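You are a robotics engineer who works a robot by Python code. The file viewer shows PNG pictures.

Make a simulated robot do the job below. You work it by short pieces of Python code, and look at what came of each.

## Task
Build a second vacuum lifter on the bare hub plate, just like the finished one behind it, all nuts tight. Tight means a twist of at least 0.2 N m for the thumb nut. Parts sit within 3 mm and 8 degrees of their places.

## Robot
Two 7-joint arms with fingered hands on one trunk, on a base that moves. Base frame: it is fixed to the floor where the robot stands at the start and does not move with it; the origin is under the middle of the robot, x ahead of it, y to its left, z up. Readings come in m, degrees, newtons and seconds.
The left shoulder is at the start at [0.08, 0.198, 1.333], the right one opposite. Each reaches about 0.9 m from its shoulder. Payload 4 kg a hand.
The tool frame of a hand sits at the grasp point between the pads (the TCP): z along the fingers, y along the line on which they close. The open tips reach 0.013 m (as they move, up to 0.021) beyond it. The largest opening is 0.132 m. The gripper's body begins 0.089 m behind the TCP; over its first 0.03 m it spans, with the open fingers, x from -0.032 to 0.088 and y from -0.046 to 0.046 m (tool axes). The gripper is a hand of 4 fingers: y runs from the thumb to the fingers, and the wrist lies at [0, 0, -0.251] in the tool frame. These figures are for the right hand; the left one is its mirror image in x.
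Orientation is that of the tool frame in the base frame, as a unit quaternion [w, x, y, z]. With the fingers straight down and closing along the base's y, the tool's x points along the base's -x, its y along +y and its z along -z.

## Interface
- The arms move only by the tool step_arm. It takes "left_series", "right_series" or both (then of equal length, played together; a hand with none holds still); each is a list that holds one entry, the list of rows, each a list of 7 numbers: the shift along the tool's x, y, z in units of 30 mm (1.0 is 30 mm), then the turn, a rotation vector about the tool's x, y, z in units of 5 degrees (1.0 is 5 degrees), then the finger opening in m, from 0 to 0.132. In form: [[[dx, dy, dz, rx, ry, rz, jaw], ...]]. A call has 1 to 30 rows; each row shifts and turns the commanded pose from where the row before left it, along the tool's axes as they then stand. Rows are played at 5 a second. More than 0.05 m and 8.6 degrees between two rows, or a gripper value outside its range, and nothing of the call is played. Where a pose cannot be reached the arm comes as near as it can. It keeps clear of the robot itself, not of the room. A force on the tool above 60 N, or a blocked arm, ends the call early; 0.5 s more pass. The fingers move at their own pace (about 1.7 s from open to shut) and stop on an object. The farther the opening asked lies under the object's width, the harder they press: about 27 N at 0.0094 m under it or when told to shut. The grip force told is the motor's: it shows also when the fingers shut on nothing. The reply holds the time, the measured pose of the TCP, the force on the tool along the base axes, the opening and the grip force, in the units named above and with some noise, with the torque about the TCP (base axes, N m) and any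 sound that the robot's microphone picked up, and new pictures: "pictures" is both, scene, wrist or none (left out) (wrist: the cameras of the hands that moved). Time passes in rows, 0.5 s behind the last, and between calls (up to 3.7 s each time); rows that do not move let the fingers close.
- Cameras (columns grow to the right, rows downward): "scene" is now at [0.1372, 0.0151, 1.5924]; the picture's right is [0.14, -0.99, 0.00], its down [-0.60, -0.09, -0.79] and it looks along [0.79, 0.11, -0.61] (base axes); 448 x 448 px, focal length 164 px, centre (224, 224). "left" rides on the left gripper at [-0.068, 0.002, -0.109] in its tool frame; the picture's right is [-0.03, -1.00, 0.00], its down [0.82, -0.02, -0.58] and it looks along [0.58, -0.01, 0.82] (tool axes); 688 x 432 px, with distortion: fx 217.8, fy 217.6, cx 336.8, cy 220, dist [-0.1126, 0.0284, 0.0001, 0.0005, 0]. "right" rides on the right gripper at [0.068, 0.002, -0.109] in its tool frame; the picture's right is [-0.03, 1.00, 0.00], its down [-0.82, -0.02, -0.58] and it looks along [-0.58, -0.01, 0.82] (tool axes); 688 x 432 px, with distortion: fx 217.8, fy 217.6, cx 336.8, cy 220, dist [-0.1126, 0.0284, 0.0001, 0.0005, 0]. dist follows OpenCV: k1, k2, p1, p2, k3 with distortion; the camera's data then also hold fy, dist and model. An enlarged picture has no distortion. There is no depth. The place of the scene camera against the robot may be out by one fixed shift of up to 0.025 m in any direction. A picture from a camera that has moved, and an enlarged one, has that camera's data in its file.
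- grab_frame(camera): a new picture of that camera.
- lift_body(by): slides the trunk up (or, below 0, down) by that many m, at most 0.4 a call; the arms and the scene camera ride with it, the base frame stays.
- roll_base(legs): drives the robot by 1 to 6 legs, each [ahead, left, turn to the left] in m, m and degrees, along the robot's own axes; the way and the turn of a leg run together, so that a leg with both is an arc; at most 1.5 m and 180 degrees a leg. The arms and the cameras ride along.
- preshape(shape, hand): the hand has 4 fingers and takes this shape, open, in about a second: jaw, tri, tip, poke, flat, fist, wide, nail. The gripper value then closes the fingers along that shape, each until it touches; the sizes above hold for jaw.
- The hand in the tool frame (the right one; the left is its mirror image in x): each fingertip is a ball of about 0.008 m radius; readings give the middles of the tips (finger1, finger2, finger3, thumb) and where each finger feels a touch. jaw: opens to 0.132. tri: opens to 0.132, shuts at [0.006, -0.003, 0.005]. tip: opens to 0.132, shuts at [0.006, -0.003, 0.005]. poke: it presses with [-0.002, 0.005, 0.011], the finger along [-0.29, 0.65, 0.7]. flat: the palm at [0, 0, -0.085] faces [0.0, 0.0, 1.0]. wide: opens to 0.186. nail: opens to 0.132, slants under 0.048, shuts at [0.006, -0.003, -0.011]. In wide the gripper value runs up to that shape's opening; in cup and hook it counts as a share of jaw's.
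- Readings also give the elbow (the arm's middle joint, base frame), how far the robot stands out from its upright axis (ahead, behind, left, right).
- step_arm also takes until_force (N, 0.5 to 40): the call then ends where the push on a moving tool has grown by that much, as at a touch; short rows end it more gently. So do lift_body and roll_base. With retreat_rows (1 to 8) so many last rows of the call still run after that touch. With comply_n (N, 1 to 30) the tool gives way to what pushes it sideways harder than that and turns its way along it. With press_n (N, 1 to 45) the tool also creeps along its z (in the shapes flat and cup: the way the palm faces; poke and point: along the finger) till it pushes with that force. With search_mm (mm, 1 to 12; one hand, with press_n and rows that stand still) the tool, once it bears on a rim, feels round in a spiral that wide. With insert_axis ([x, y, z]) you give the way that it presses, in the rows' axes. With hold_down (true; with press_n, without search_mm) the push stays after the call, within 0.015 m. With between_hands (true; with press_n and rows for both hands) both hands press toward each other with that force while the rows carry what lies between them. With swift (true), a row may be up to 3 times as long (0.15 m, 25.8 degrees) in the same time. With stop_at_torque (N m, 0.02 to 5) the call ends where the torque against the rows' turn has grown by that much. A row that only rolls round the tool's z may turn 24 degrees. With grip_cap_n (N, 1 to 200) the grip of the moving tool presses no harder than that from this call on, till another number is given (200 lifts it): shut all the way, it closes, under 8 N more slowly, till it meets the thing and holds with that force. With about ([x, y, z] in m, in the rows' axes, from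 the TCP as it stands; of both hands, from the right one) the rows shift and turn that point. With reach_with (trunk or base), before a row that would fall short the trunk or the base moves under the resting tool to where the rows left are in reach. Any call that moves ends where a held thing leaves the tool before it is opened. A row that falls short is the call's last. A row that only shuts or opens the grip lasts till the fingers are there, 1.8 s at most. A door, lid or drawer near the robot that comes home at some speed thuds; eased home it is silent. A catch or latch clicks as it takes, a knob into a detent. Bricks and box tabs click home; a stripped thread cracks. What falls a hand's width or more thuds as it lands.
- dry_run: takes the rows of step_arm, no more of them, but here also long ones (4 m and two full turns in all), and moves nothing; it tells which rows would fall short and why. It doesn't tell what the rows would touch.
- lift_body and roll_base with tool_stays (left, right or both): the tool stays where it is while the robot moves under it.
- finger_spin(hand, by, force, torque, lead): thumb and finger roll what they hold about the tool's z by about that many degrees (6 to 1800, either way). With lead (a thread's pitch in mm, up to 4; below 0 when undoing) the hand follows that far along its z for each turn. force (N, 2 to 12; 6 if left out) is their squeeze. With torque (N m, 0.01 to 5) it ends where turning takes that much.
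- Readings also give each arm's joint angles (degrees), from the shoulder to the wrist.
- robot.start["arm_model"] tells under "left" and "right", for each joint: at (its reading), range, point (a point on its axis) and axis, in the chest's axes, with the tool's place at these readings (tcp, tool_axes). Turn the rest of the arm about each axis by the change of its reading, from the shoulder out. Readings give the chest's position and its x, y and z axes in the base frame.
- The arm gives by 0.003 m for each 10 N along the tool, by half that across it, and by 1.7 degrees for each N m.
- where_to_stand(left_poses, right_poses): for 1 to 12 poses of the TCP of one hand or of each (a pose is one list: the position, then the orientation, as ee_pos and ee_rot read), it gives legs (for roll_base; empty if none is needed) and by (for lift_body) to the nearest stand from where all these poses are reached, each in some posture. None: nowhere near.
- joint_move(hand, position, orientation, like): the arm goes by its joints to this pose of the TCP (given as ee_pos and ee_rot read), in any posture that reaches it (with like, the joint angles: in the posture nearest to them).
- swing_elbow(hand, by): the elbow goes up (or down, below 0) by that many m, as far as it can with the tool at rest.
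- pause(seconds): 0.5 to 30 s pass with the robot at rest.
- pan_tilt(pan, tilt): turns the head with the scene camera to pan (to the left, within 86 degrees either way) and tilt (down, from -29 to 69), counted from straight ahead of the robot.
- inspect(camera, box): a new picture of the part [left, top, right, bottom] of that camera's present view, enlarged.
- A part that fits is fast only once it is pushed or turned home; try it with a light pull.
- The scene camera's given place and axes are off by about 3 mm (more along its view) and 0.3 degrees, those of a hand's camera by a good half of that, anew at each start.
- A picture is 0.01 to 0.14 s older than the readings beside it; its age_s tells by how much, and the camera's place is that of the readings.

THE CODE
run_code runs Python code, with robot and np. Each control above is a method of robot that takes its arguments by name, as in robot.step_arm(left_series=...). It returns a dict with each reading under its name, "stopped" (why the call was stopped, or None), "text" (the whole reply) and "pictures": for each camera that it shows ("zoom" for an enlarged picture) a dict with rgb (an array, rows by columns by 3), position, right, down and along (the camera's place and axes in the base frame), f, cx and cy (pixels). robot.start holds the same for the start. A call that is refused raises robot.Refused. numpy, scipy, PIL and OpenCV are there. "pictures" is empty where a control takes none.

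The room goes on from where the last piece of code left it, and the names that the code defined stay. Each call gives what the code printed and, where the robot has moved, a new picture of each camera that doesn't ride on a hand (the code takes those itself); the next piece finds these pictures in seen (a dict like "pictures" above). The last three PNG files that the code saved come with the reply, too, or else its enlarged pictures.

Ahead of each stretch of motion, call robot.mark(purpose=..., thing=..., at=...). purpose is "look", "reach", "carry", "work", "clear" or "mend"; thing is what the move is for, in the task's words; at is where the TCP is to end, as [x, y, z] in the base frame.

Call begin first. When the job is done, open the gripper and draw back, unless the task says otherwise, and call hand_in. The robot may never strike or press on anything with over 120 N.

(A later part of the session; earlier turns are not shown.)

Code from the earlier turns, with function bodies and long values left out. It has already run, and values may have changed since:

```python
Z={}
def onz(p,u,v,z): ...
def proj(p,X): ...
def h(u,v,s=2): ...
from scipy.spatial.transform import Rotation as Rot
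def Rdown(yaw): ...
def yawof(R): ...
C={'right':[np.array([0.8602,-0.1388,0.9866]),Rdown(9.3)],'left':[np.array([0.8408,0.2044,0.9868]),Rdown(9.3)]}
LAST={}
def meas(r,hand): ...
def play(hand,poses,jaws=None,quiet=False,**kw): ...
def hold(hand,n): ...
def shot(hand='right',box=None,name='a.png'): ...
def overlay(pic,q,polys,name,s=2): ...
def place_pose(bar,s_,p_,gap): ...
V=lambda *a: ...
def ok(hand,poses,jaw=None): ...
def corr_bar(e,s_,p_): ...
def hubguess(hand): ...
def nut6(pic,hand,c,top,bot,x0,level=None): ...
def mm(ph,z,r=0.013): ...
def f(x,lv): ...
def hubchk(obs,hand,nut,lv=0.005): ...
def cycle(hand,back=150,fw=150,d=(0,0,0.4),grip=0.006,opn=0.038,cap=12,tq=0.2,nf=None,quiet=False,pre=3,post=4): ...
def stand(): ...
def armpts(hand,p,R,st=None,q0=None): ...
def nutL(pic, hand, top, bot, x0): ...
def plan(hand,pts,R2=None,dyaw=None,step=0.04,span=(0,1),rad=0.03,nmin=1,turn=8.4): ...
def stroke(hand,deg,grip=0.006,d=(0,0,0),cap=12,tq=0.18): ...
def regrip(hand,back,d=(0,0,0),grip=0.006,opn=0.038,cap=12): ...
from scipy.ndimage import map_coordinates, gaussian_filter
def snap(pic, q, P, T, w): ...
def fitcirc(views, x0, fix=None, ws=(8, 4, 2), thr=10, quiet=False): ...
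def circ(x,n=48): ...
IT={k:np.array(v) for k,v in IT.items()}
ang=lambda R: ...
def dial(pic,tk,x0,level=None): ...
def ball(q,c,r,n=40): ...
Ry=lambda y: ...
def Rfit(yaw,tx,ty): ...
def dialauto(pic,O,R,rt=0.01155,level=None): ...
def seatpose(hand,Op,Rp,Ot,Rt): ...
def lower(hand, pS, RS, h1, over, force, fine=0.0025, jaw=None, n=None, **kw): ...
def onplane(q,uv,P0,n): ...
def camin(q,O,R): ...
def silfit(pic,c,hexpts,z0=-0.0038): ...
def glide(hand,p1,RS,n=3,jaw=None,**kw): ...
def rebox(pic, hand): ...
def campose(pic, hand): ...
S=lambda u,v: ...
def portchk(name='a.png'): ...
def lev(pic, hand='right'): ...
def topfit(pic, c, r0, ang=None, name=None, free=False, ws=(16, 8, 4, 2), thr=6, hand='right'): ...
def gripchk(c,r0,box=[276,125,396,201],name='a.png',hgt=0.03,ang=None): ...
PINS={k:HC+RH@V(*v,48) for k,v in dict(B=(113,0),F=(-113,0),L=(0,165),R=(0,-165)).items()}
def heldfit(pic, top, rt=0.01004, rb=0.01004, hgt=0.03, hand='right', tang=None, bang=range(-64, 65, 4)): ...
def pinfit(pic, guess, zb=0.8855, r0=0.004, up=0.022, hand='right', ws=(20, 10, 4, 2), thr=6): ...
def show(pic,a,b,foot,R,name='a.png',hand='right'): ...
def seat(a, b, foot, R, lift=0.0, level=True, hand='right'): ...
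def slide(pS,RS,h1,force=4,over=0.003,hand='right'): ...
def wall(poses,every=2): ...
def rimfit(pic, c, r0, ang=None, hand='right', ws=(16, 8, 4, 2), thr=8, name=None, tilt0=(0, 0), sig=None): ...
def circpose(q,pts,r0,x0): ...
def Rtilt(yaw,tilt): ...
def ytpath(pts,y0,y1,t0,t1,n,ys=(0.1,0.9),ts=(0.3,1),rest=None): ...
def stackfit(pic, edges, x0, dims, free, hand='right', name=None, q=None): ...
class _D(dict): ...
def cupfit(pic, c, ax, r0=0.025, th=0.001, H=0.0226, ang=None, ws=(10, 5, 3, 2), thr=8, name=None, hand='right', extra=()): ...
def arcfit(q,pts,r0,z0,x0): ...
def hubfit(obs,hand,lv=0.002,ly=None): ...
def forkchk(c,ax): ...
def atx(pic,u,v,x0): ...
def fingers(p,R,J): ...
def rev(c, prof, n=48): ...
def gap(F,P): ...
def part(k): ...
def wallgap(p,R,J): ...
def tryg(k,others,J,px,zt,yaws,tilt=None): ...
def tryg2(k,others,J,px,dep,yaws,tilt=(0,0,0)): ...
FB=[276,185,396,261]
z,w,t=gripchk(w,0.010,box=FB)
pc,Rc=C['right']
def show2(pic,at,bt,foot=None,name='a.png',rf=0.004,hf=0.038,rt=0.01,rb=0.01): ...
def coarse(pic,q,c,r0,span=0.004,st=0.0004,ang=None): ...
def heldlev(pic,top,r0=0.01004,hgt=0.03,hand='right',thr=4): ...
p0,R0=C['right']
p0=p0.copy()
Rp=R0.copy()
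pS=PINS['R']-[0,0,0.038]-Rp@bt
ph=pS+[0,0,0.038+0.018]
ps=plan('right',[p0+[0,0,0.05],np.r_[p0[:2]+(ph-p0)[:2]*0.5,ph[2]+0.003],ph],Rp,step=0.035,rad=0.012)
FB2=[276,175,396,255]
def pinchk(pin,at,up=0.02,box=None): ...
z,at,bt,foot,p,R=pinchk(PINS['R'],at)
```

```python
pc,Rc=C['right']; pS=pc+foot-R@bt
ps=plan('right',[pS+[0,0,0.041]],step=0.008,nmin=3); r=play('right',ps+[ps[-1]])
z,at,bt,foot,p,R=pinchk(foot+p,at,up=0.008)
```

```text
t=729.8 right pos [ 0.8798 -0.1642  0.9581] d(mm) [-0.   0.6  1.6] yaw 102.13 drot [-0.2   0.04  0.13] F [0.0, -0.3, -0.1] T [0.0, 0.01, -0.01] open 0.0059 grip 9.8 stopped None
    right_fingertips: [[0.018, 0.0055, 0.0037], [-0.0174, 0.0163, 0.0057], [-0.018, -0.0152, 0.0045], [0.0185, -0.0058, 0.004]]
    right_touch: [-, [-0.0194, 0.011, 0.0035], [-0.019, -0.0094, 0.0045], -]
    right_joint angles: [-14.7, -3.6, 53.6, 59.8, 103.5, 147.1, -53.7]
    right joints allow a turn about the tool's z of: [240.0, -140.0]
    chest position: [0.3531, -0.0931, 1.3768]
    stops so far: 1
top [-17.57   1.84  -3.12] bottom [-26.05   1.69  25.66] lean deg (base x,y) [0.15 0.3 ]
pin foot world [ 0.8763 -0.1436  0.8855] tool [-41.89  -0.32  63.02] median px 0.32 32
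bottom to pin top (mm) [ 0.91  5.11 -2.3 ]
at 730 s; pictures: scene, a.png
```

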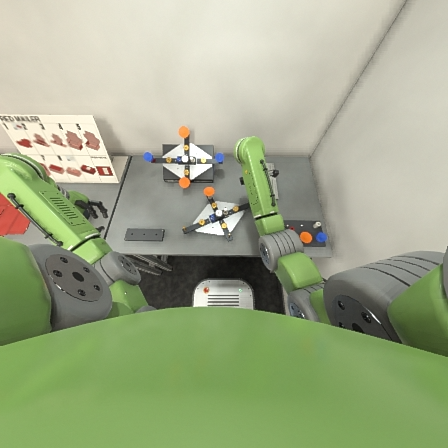

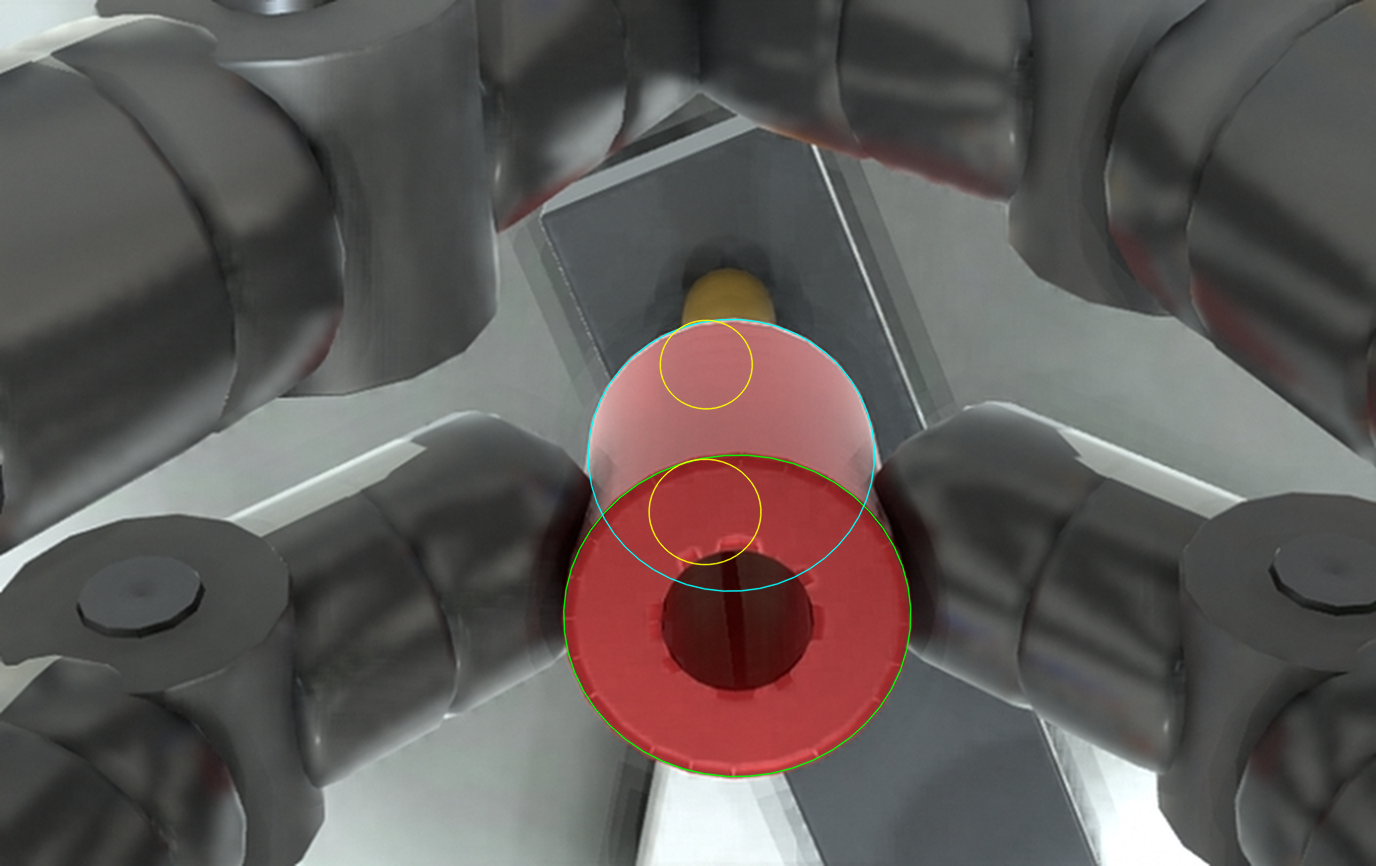

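```python
def goldinit(pic,guess,zb=0.8855,r0=0.004):
    # nearest point of the brass foot, from its colour
    q,p,R=lev(pic); im=pic['rgb'].astype(float); m=(im[...,0]-im[...,2]>25)&(im[...,1]-im[...,2]>15)&(im[...,1]>0.55*im[...,0])
    g=proj(q,np.r_[np.array(guess[:2])-p[:2],zb-p[2]])[0]; vv,uu=np.nonzero(m); k=(np.abs(uu-g[0])<50)&(np.abs(vv-g[1])<60); vv,uu=vv[k],uu[k]
    v0=np.percentile(vv,0.5); u0=uu[vv<v0+14].mean(); e=onz(q,u0,v0-1,zb-p[2]); d=e[:2]-q['position'][:2]
    return np.r_[e[:2]+r0*d/np.linalg.norm(d)+p[:2],zb]
def pinchk(pin,at,up=0.02,box=None,z=None,zb=0.8855):
    z=z or shot('right',box or FB2,'a.png'); at,bt=heldlev(z,at); foot,q,p,R=pinfit(z,goldinit(z,pin,zb),zb=zb,up=up,ws=(4,2)); show2(z,at,bt,foot)
    print('bottom to pin top (mm)',((foot+[0,0,0.038]-R@bt)*1000).round(2)); return z,at,bt,foot,p,R
z,at,bt,foot,p,R=pinchk(np.array([0.8742,-0.1476]),at,up=0.004,z=z)
```

```text
top [-17.57   1.85  -3.13] bottom [-26.05   1.69  25.65] lean deg (base x,y) [0.15 0.3 ]
pin foot world [ 0.8753 -0.1483  0.8855] tool [-37.64   1.71  64.26] median px 0.25 51
bottom to pin top (mm) [-0.16  0.37 -2.31]
at 730 s; pictures: a.png
```

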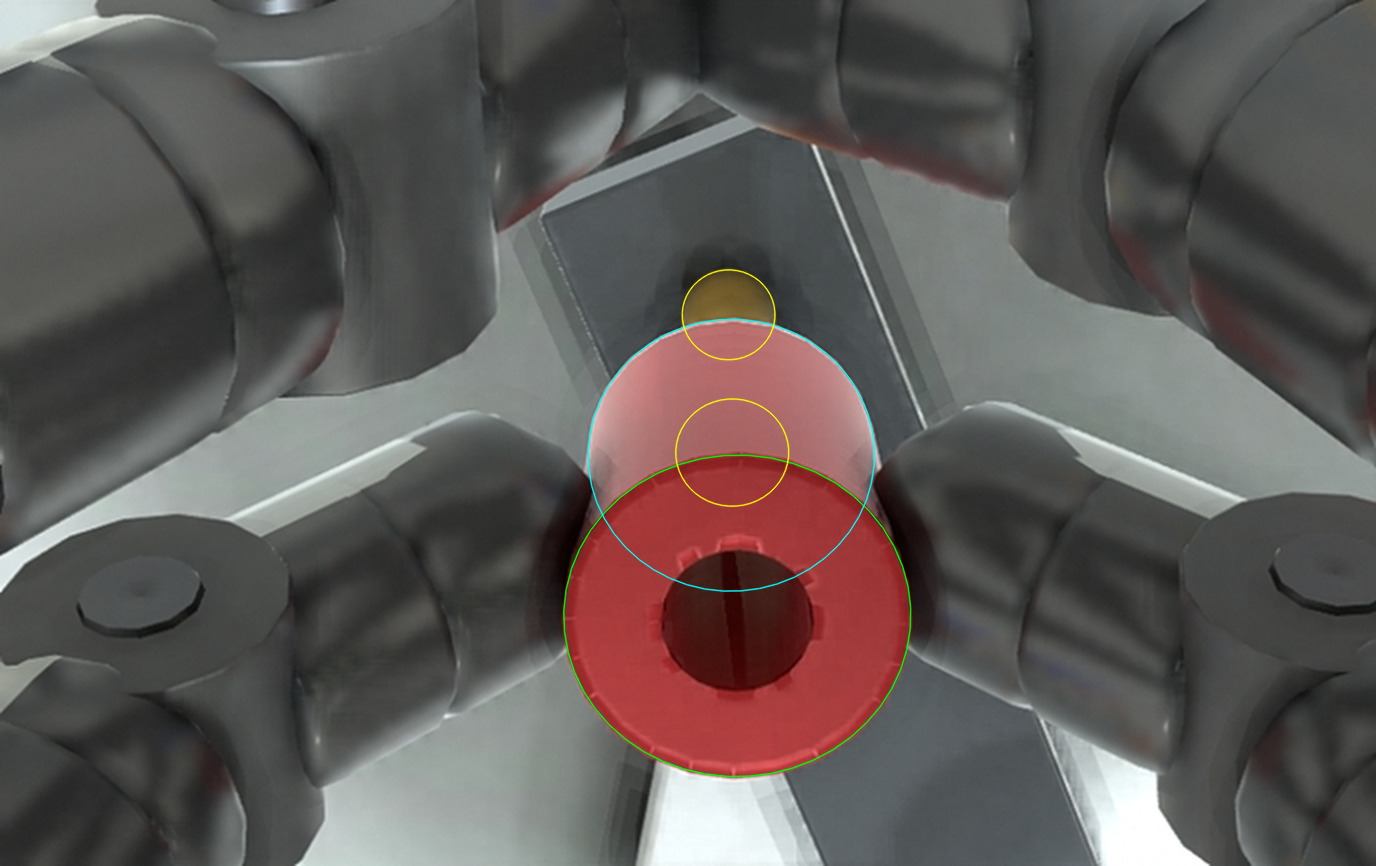

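```python
pc,Rc=C['right']; pS=pc+foot-R@bt; PINS['R']=np.r_[(foot+p)[:2],0.9235]
r=slide(pS,Rc,0.0395); z=shot('right',FB2,'a.png')
```

```text
t=735.4 right pos [ 0.8806 -0.164   0.9149] d(mm) [0.9 0.4 3.2] yaw 102.12 drot [0.04 0.15 0.12] F [-1.4, -1.9, 0.5] T [0.02, 0.0, 0.01] open 0.0059 grip 9.8 stopped stopped in row 15 (right hand): the force on the tool changed by as much as was asked; the commanded pose now lies on the row's line, as far along as the tool got
    right_fingertips: [[0.018, 0.0055, 0.0037], [-0.0174, 0.0163, 0.0057], [-0.0183, -0.0146, 0.0042], [0.0185, -0.0058, 0.004]]
    right_touch: [-, [-0.0202, 0.0105, 0.0039], [-0.0201, -0.0088, 0.0042], -]
    right_joint angles: [-14.7, -0.9, 43.8, 62.4, 110.9, 138.2, -45.6]
    right joints allow a turn about the tool's z of: [230.0, -140.0]
    chest position: [0.353, -0.0931, 1.3768]
    stops so far: 1
    stopped in row 15 (right hand): the force on the tool changed by as much as was asked; the commanded pose now lies on the row's line, as far along as the tool got
went down 43.2 of 40.3
at 736 s; pictures: scene, a.png
```

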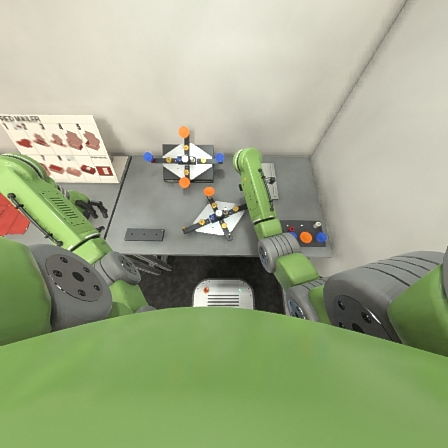

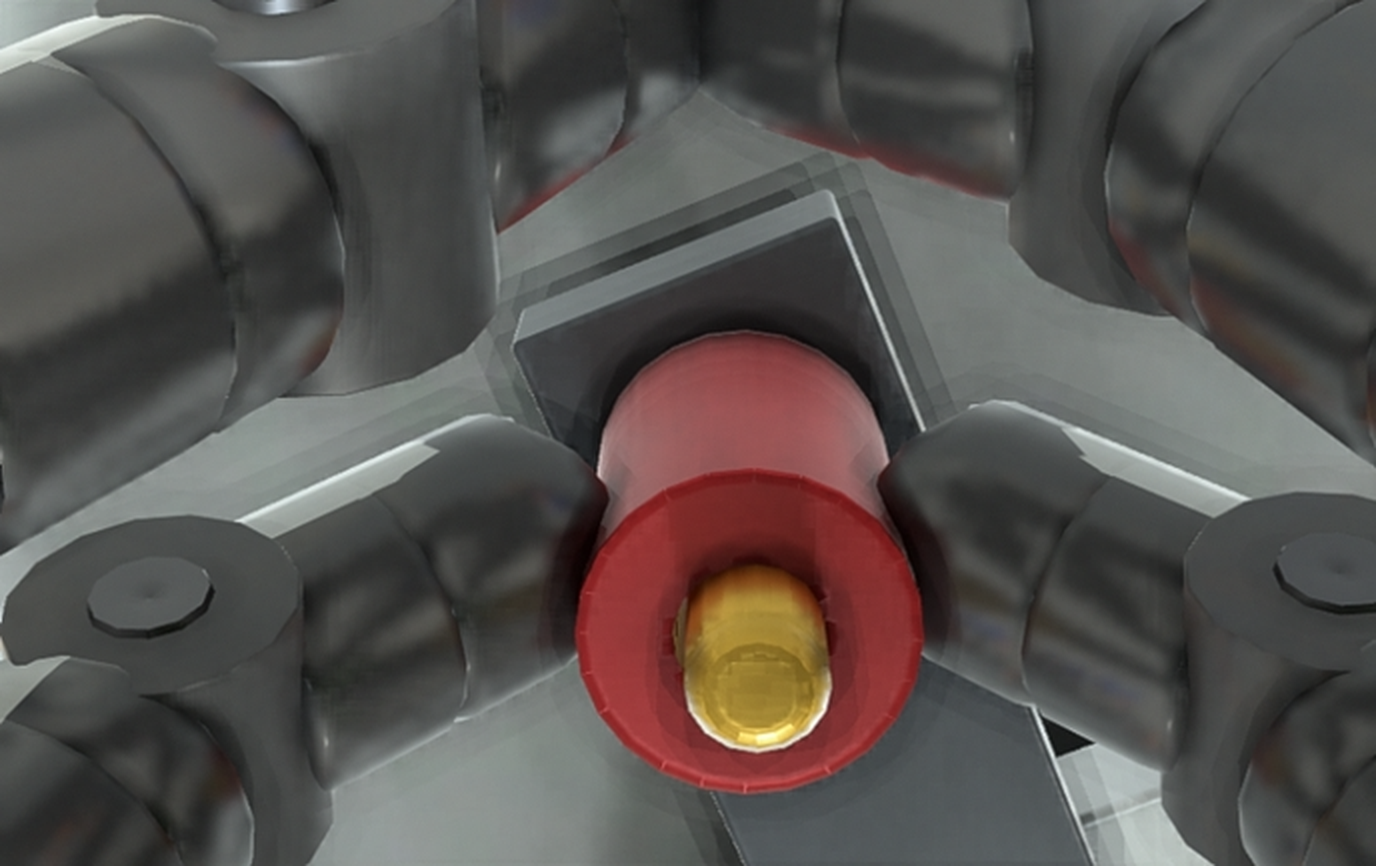

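```python
p0=C['right'][0].copy(); robot.mark(purpose='clear',thing='red spacer',at=[float(x) for x in p0+[0,0,0.045]])
r=play('right',hold('right',2),0.04,quiet=True)
r=robot.lift_body(by=0.045); LAST['r']=r; print(r['stopped'],r['chest position'],r['right_ee_pos'])
robot.mark(purpose='reach',thing='blue bellows cup',at=[float(x) for x in IT['b1'][:3]])
r=robot.roll_base(legs=[[-0.07,0,0]]); LAST['r']=r; print(r['stopped'],r['robot x, y, heading'],r['chest position'],r['right_ee_pos'],r['right_joint angles'])
for hd in('left','right'): C[hd]=list(meas(r,hd))
Rg=Rdown(7); b1=IT['b1'][:3]; ph=b1+[0,0,0.028]
ps=plan('right',[np.r_[ph[:2],0.958],ph],Rg,dyaw=7-yawof(C['right'][1]),step=0.04,span=(0,0.92),rad=0.02); print(len(ps),ok('right',ps)); wall(ps,4)
```

```text
None [0.3534, -0.094, 1.4225] [0.8805, -0.163, 0.9592]
None [0.2827, -0.1063, 9.3] [0.2778, -0.1058, 1.4218] [0.8078, -0.1754, 0.9613] [-14.8, -1.0, 44.0, 62.2, 111.0, 138.0, -45.4]
15 True
joints to wall [np.float64(0.274), np.float64(0.273), np.float64(0.235), np.float64(0.179), np.float64(0.178)] last [[ 0.387 -0.288  1.522]
 [ 0.387 -0.288  1.422]
 [ 0.351 -0.283  1.258]
 [ 0.435 -0.295  1.109]
 [ 0.538 -0.309  1.111]
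 [ 0.73  -0.336  1.187]
 [ 0.73  -0.336  1.117]] [ 17. -13.  30.  94. 122. 145.  17.]
at 740 s; pictures: scene
```

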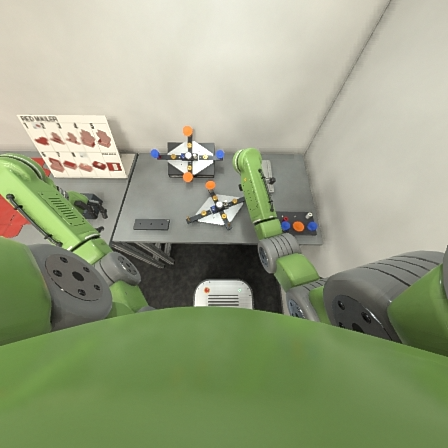

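```python
r=play('right',ps+[ps[-1]],0.04)
Z['B1']=shot('right',None,'b.png'); z=shot('right',[256,130,416,236],'a.png'); q,p,R=lev(z)
c0=R.T@coarse(z,q,b1-p,0.02,span=0.008,st=0.0006)
c,ax,end=cupfit(z,c0,np.array([0,0,1.]),r0=0.02,th=0,H=0.033,ang=[a_ for a_ in range(0,360,2) if abs((a_+180)%360-180)>0],ws=(4,3,2),name='a.png'); print('world',p+R@c,R@ax)
```

```text
t=743.1 right pos [ 0.7349 -0.3359  0.9339] d(mm) [ 5.3  0.4 -1.6] yaw 7.00 drot [ 0.1   0.24 -0.  ] F [0.3, -0.2, -0.5] T [-0.02, -0.03, 0.01] open 0.0406 grip 0.0 stopped None
    right_fingertips: [[0.0179, 0.0278, 0.0044], [-0.0185, 0.0281, 0.0051], [-0.0182, -0.0276, 0.0042], [0.018, -0.0285, 0.0052]]
    right_joint angles: [17.6, -13.2, 30.5, 93.2, 123.2, 143.9, 17.8]
    right joints allow a turn about the tool's z of: [160.0, -200.0]
    chest position: [0.2853, -0.1058, 1.4243]
    stops so far: 1
rim [ 4.67  3.44 26.67] lean [-0.31 -0.38] stem end [ 4.49  3.22 59.67] median px 0.04 179
world [ 0.7284 -0.3352  0.9064] [-0.0014 -0.0036 -1.    ]
at 743 s; pictures: scene, b.png, a.png
```

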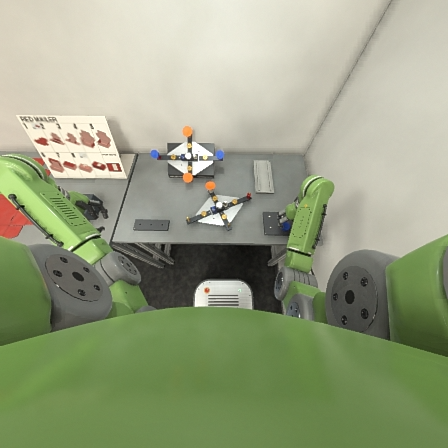

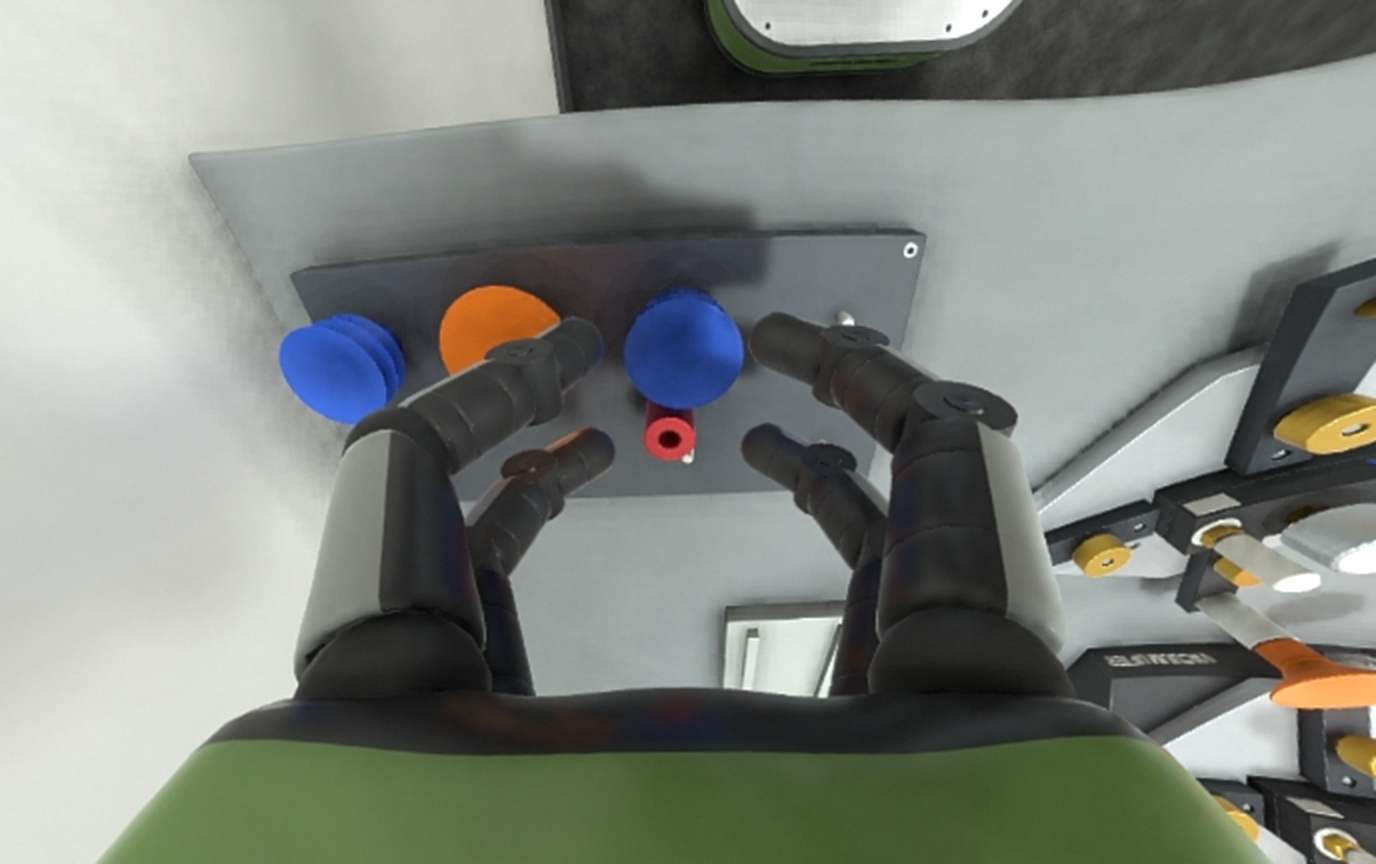

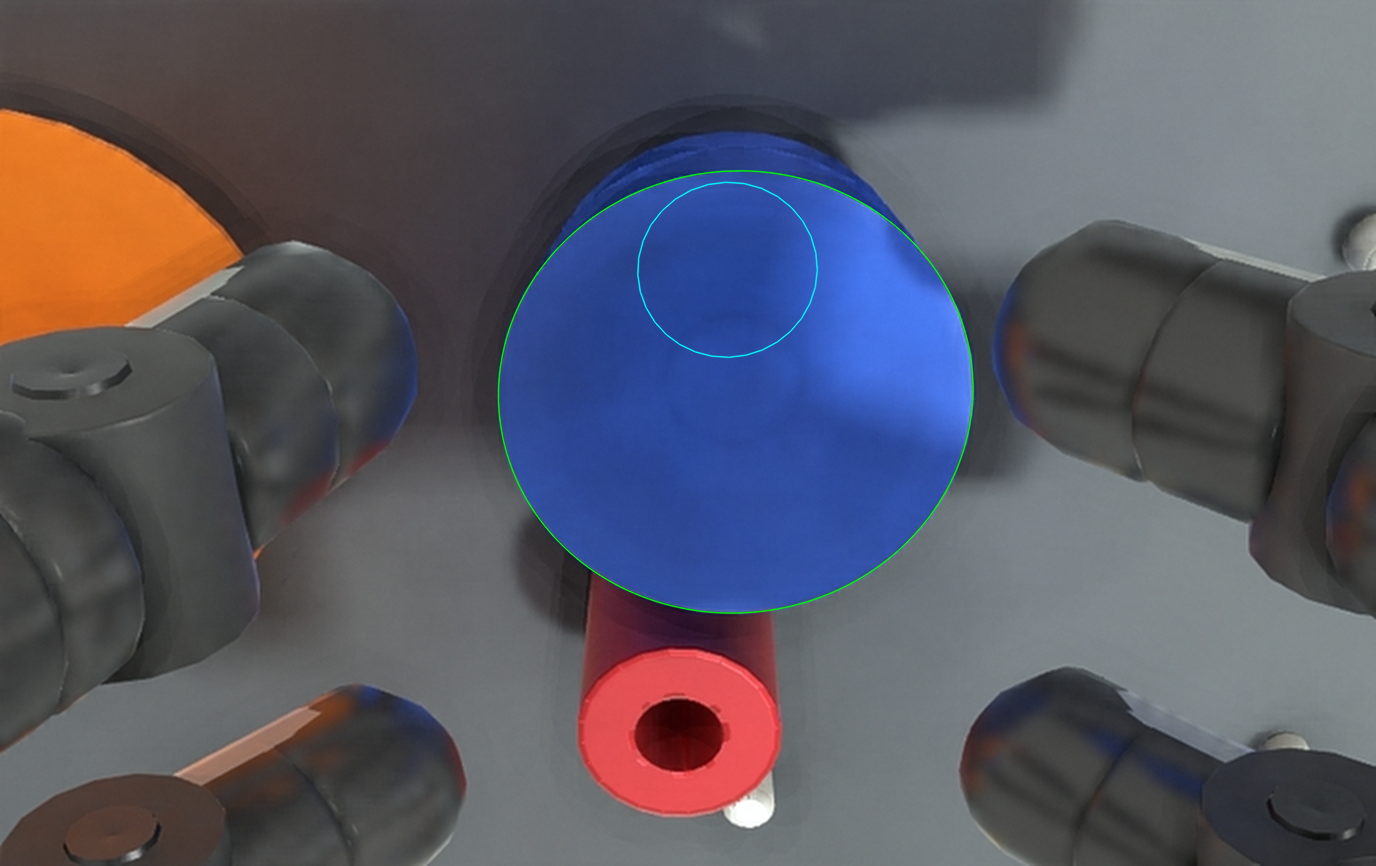

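```python
z=shot('right',[256,130,416,236],'a.png'); q,p,R=lev(z)
c,ax,end=cupfit(z,c,np.array([0,0,1.]),r0=0.02,th=0,H=0.033,ws=(16,8,4,2)); print(p)
pc,Rc=C['right']; pg=pc+R@(c-V(0,1.1,-0.8)); print((pg-pc)*1000)
ps=plan('right',[np.r_[pg[:2],pc[2]-0.008],pg],step=0.009,nmin=4,rad=0.005)
r=play('right',ps+[ps[-1]],0.036)
BB=[256,150,416,256]
z=shot('right',BB,'a.png'); c,ax,end=cupfit(z,V(0,1.1,-0.8),np.array([0,0,1.]),r0=0.02,th=0,H=0.033,ws=(20,10,4,2),name='a.png')
```

```text
rim [ 4.67  3.44 26.68] lean [-0.32 -0.34] stem end [ 4.49  3.24 59.68] median px 0.02 180
[ 0.7337 -0.3382  0.933 ]
[ -5.1268   1.8186 -27.4342]
t=744.6 right pos [ 0.7307 -0.3331  0.9075] d(mm) [ 6.2  1.4 -0.6] yaw 6.99 drot [ 0.09  0.46 -0.  ] F [0.5, 0.2, -1.2] T [0.0, -0.01, -0.03] open 0.0348 grip 0.1 stopped None
    right_fingertips: [[0.0179, 0.0261, 0.0063], [-0.0189, 0.0259, 0.005], [-0.0178, -0.026, 0.0046], [0.0179, -0.0257, 0.0046]]
    right_joint angles: [17.3, -12.3, 25.3, 93.7, 128.7, 136.5, 23.6]
    right joints allow a turn about the tool's z of: [150.0, -210.0]
    chest position: [0.2853, -0.1058, 1.4243]
    stops so far: 1
rim [ 0.27 -0.52  0.91] lean [-0.46 -0.33] stem end [ 0.01 -0.71 33.91] median px 0.22 180
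at 745 s; pictures: scene, a.png
```

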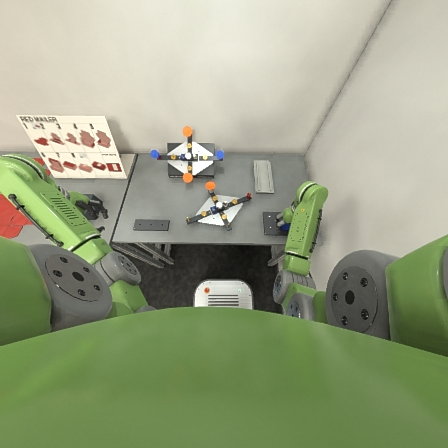

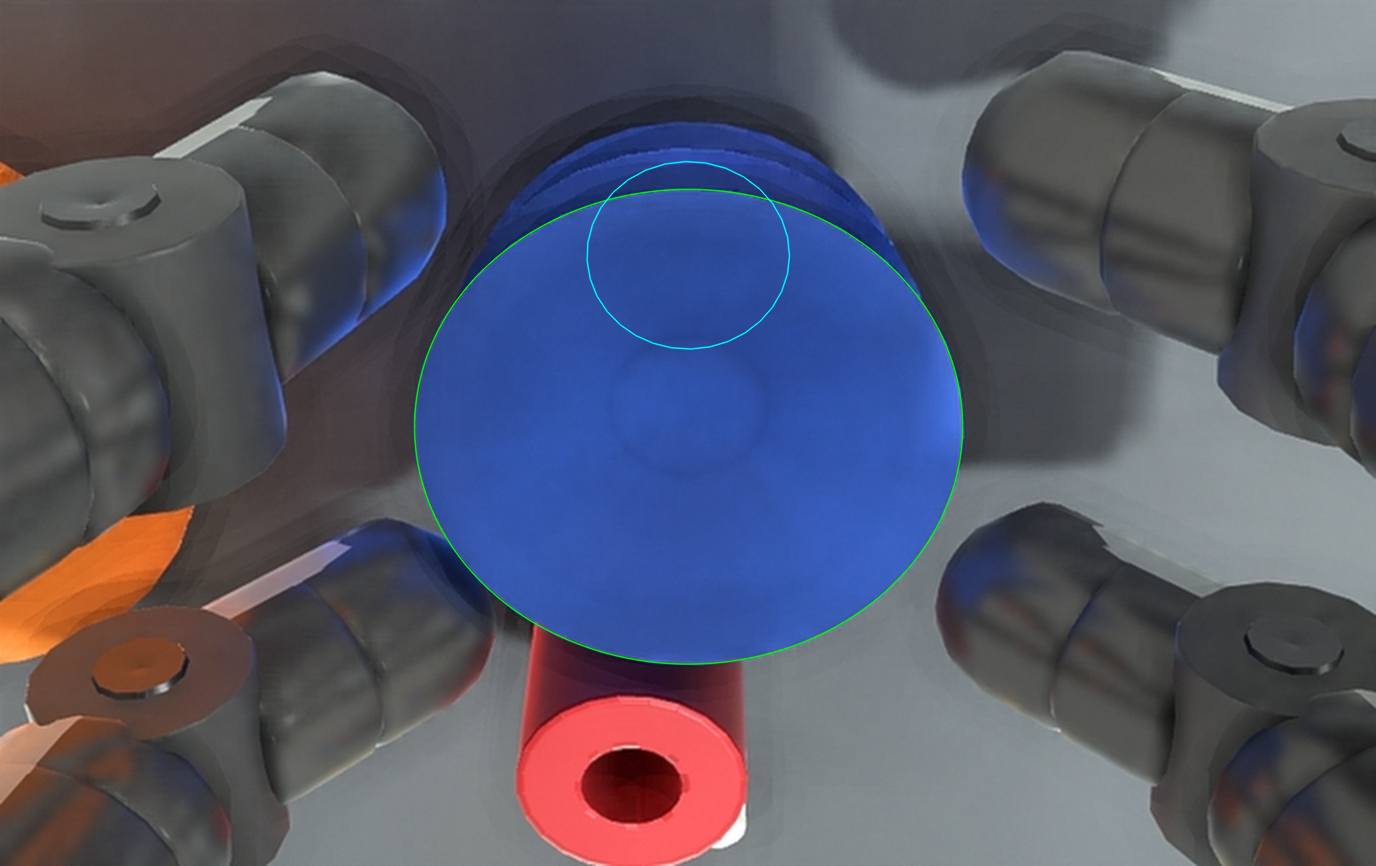

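```python
pc,Rc=C['right']; pg=pc+Rc@(c-V(0.1,1.0,-0.8))
r=play('right',[(pg,Rc)]*7,[0.035,0.031,0.027,0.023,0.019,0.016,0.016],grip_cap_n=7)
ANG4=[a_ for a_ in range(0,360,2)]
z=shot('right',BB,'a.png'); c,ax,end=cupfit(z,V(0,1.1,-0.8),np.array([0,0,1.]),r0=0.02,th=0,H=0.033,ws=(20,10,4,2),name='a.png')
```

```text
t=746.6 right pos [ 0.7287 -0.3338  0.9058] d(mm) [ 4.2  2.2 -0.6] yaw 6.99 drot [ 0.09  0.46 -0.  ] F [-0.1, -0.3, -0.4] T [-0.01, 0.0, 0.03] open 0.0204 grip 4.7 stopped None
    right_mean force: [0.0, -0.19, 0.27]
    right_fingertips: [[0.0178, 0.014, 0.0039], [-0.0182, 0.0129, 0.0034], [-0.0175, -0.0168, 0.0032], [0.018, -0.0145, 0.0041]]
    right_touch: [[0.0133, 0.01, 0.0032], [-0.0147, 0.0099, 0.0017], [-0.0142, -0.0135, 0.0038], [0.0153, -0.0123, 0.0019]]
    right_joint angles: [17.5, -12.4, 25.1, 93.8, 129.0, 136.1, 23.7]
    right joints allow a turn about the tool's z of: [150.0, -210.0]
    chest position: [0.2854, -0.1058, 1.4243]
    stops so far: 1
rim [-0.01 -0.25 -2.84] lean [-0.35  1.21] stem end [-0.22  0.45 30.15] median px 0.2 159
at 747 s; pictures: scene, a.png
```

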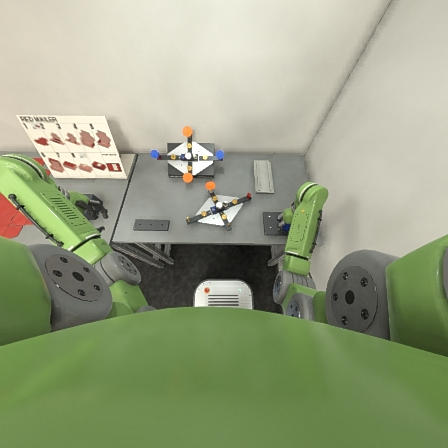

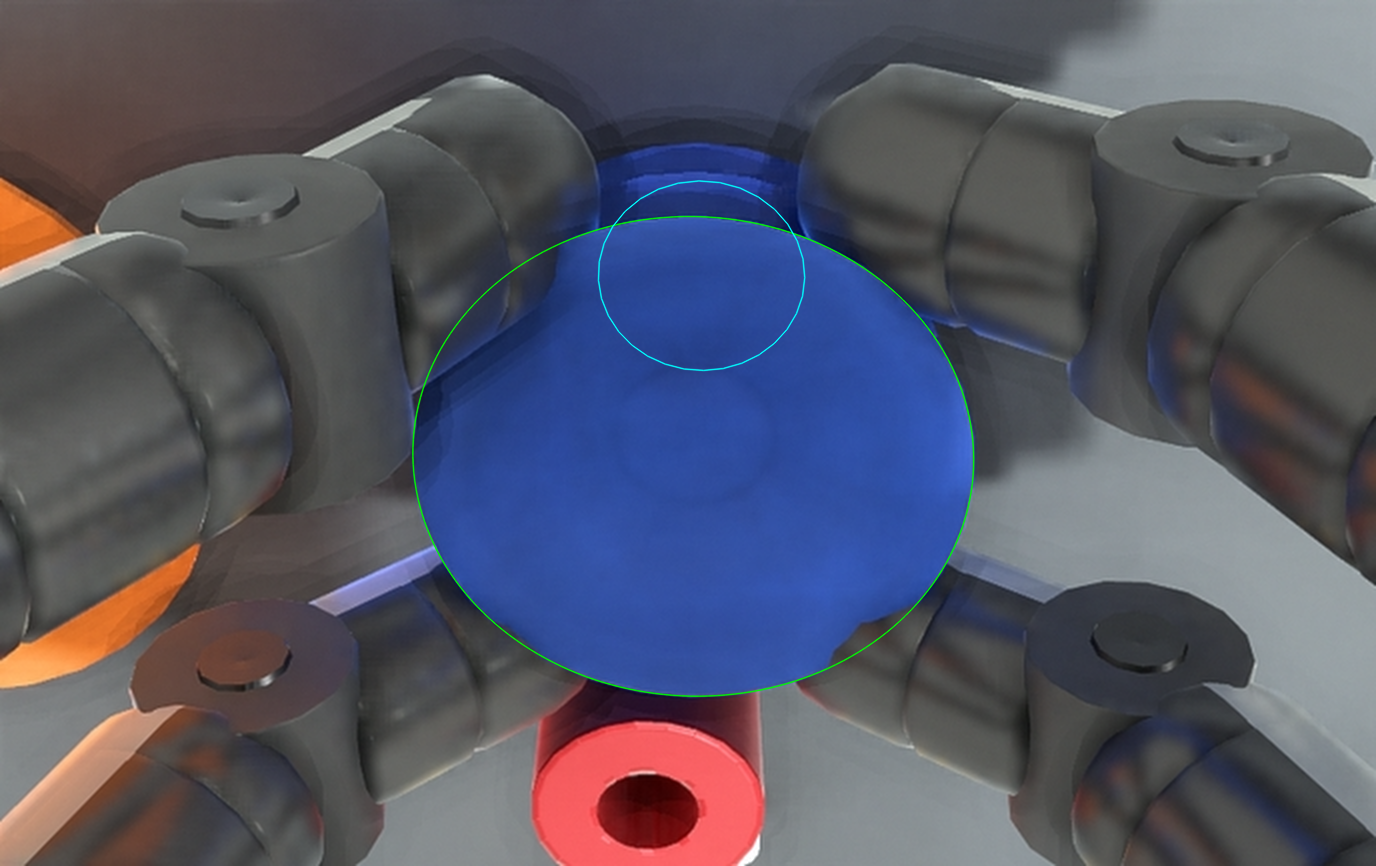

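```python
p0,R0=C['right']; p0=p0.copy(); off=meas(LAST['r'],'right')[0]-p0; print(off)
pS=PINS['R']-[0,0,0.008]-R0@end-np.r_[off[:2],0]; ph=pS+[0,0,0.008+0.012]
robot.mark(purpose='carry',thing='blue bellows cup onto the pin of the right long arm',at=[float(x) for x in pS+np.r_[off[:2],0]])
ps0=[(p0+[0,0,dz],R0) for dz in (0.001,0.006,0.014)]; C['right']=[ps0[-1][0],R0]
ps=ps0+plan('right',[p0+[0,0,0.058],ph+[0,0,0.004],ph],R0,step=0.035,rad=0.012); C['right']=[p0,R0]
print(len(ps),ok('right',ps))
r=play('right',ps+[ps[-1]],0.013,grip_cap_n=9)
BB2=[266,120,406,246]
z=shot('right',BB2,'a.png'); c,ax,end=cupfit(z,c,ax,r0=0.02,th=0,H=0.033,ws=(12,6,3,2),name='a.png')
```

```text
[ 0.0042  0.0022 -0.0006]
13 True
t=750.0 right pos [ 0.8764 -0.1506  0.9648] d(mm) [ 5.5  0.4 -0.9] yaw 7.00 drot [-0.03  0.46 -0.  ] F [0.1, -0.4, 0.1] T [-0.01, 0.0, 0.01] open 0.0202 grip 6.5 stopped None
    right_fingertips: [[0.0181, 0.0122, 0.0031], [-0.0171, 0.0118, 0.003], [-0.0175, -0.0168, 0.0032], [0.0179, -0.0142, 0.0039]]
    right_touch: [[0.0139, 0.0091, 0.0021], [-0.0159, 0.0094, 0.0024], [-0.0147, -0.0124, 0.0029], [0.0155, -0.0118, 0.0009]]
    right_joint angles: [-6.5, 22.7, 15.8, 68.6, 128.5, 136.9, 47.1]
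    right joints allow a turn about the tool's z of: [120.0, -230.0]
    chest position: [0.2857, -0.1039, 1.4256]
    stops so far: 1
rim [-0.21 -0.67 -3.57] lean [-0.04  1.28] stem end [-0.23  0.06 29.42] median px 0.19 143
at 750 s; pictures: scene, a.png
```

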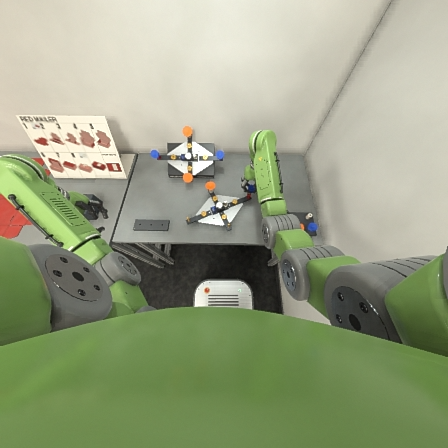

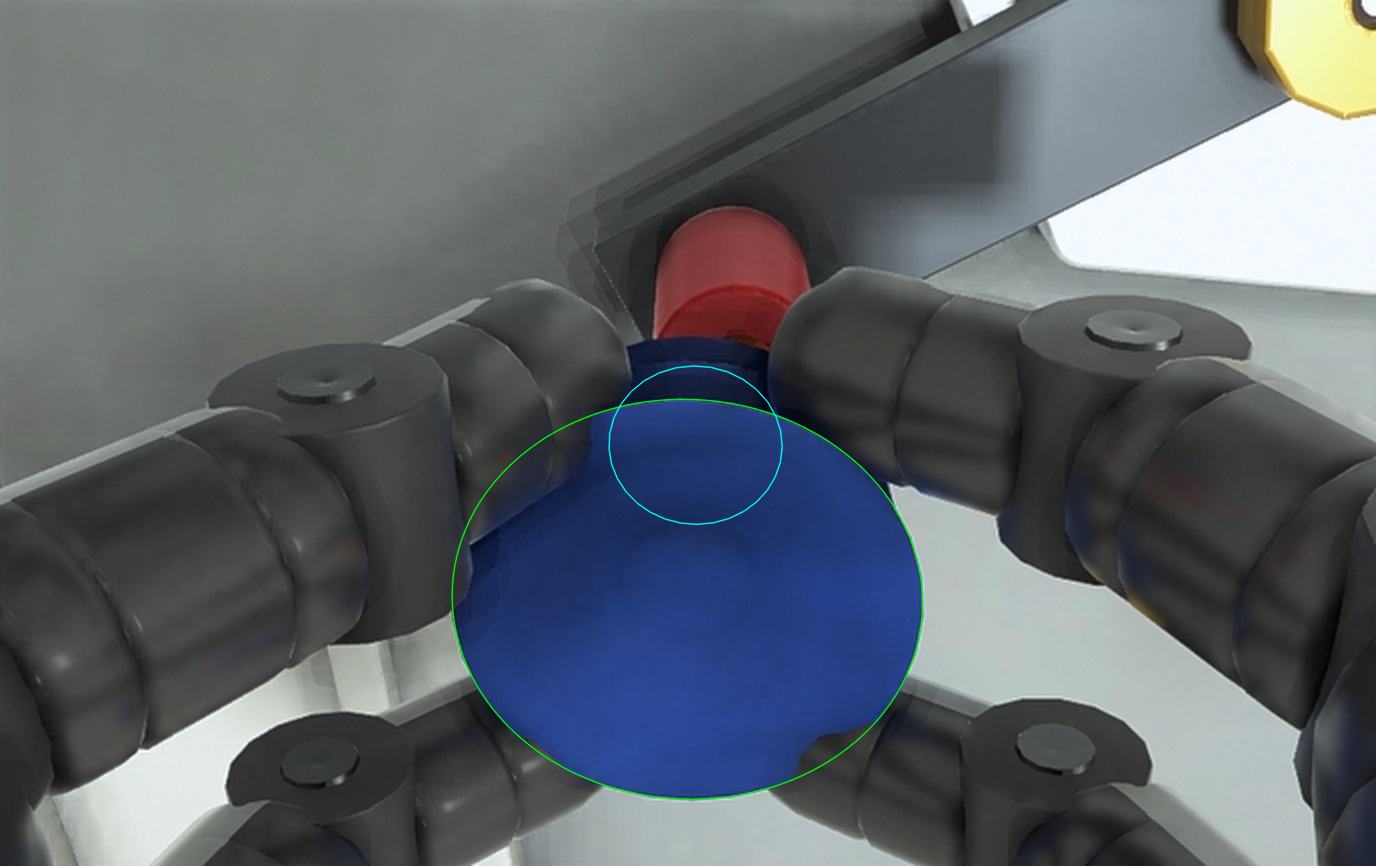

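```python
def spfit(pic,foot_uv,zb=0.8845,span=50,top=True,ws=(5,3,2),thr=6,r0=0.01):
    # an upright spacer on a bar, from the near arcs of its foot and its top; foot_uv: the foot's nearest point, picked at 2x
    q,p,R=lev(pic); e=onz(q,*h(*foot_uv),zb-p[2]); d=e[:2]-q['position'][:2]; d/=np.linalg.norm(d); x=np.r_[e[:2]+r0*d,zb-p[2]]
    an=list(np.degrees(np.arctan2(-d[1],-d[0]))+np.arange(-span,span+1,3))
    f=fitcirc([(pic,q,an)],np.r_[x,r0],fix={2:1e-7,3:1e-7},ws=ws,thr=thr,quiet=True); s='foot world %s'%(f[:3]+p).round(4)
    if top:
        t=fitcirc([(pic,q,an[4:-4])],np.r_[f[:3]+[0,0,0.03],r0],fix={2:1e-7,3:1e-7},ws=ws,thr=3,quiet=True); s+=' top %s'%(t[:3]+p).round(4)
    print(s); return f[:3],q,p,R
def cupshow(pic,c,end,foot,r0,name='a.png'):
    q,p,R=lev(pic); overlay(pic,q,[(circ(np.r_[R@c,r0]),(0,255,0)),(circ(np.r_[R@end,0.0043]),(0,255,255)),(circ(np.r_[foot,0.01]),(255,255,0)),(circ(np.r_[foot+[0,0,0.03],0.01]),(255,255,0)),(circ(np.r_[foot+[0,0,0.038],0.004]),(255,0,255))],name)
    print('stem end to pin top (mm)',((foot+[0,0,0.038]-R@end)*1000).round(2),'lean',np.degrees((R@(end-c))[:2]/np.linalg.norm(end-c)).round(2))
foot,q,p,R=spfit(z,(731,206),span=70); cupshow(z,c,end,foot,0.02)
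print(fitcirc([(z,q,list(187+np.arange(-80,81,3)))],np.r_[foot,0.01],fix={2:1e-7},ws=(3,2)))
```

```text
foot world [ 0.8738 -0.1464  0.8845] top [ 0.8736 -0.1464  0.9145]
stem end to pin top (mm) [ -0.63   4.81 -11.9 ] lean [-0.53  1.33]
[ -0.9    4.92 -79.32   9.77] median px 0.04 n 74
[-0.0009  0.0049 -0.0793  0.0098]
at 750 s; pictures: a.png
```

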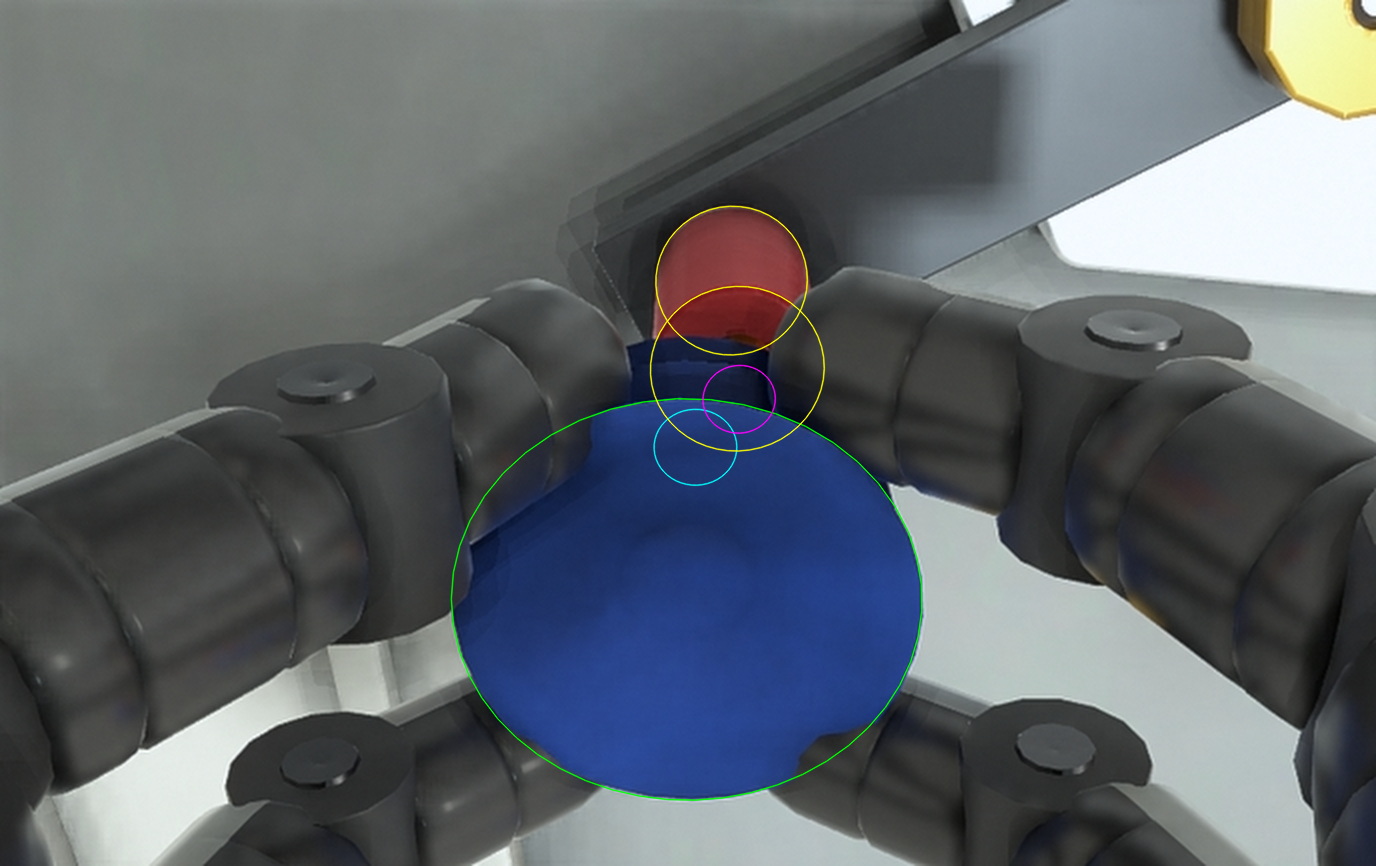

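```python
pS,RS=seat(c,end,foot,R,lift=0.030)
ps=plan('right',[pS+[0,0,0.0115]],RS,step=0.006,nmin=3); r=play('right',ps+[ps[-1]])
def redfoot(pic,guess,zb=0.8845,white=False):
    q,p,R=lev(pic); d=q['position'][:2]-(guess[:2]-p[:2]); d/=np.linalg.norm(d); an=list(np.degrees(np.arctan2(d[1],d[0]))+np.arange(-45,46,3))
    x=coarse(pic,q,np.r_[guess[:2]-p[:2],zb-p[2]],0.01,span=0.0035,st=0.00035,ang=an); uv=proj(q,x+np.r_[0.01*d,0])[0]; return tuple((uv+0.5)*2-0.5)
g=foot+p
z=shot('right',BB2,'a.png'); c,ax,end=cupfit(z,c,ax,r0=0.02,th=0,H=0.033,ws=(6,3,2))
foot,q,p,R=spfit(z,redfoot(z,g),span=40,top=False); cupshow(z,c,end,foot,0.02)
```

```text
t=751.3 right pos [ 0.8741 -0.1457  0.9551] d(mm) [ 4.1 -0.2 -2.1] yaw 7.22 drot [-0.03  0.22  0.23] F [-0.4, -0.3, -0.1] T [0.0, -0.04, 0.01] open 0.0197 grip 6.5 stopped None
    right_fingertips: [[0.0181, 0.0122, 0.0031], [-0.0171, 0.0118, 0.003], [-0.0175, -0.0168, 0.0032], [0.0178, -0.0133, 0.0027]]
    right_touch: [[0.0136, 0.0095, 0.0021], [-0.016, 0.0087, 0.0015], [-0.015, -0.0133, 0.0026], [0.0148, -0.0115, 0.0014]]
    right_joint angles: [-7.8, 22.6, 14.8, 68.7, 128.7, 134.5, 49.6]
    right joints allow a turn about the tool's z of: [120.0, -230.0]
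    chest position: [0.2855, -0.1041, 1.4256]
    stops so far: 1
rim [-0.09 -0.68 -3.6 ] lean [-0.39  1.76] stem end [-0.31  0.33 29.38] median px 0.18 144
foot world [ 0.8745 -0.1462  0.8845]
stem end to pin top (mm) [ 0.9   0.57 -4.73] lean [0.53 0.62]
at 751 s; pictures: scene, a.png
```

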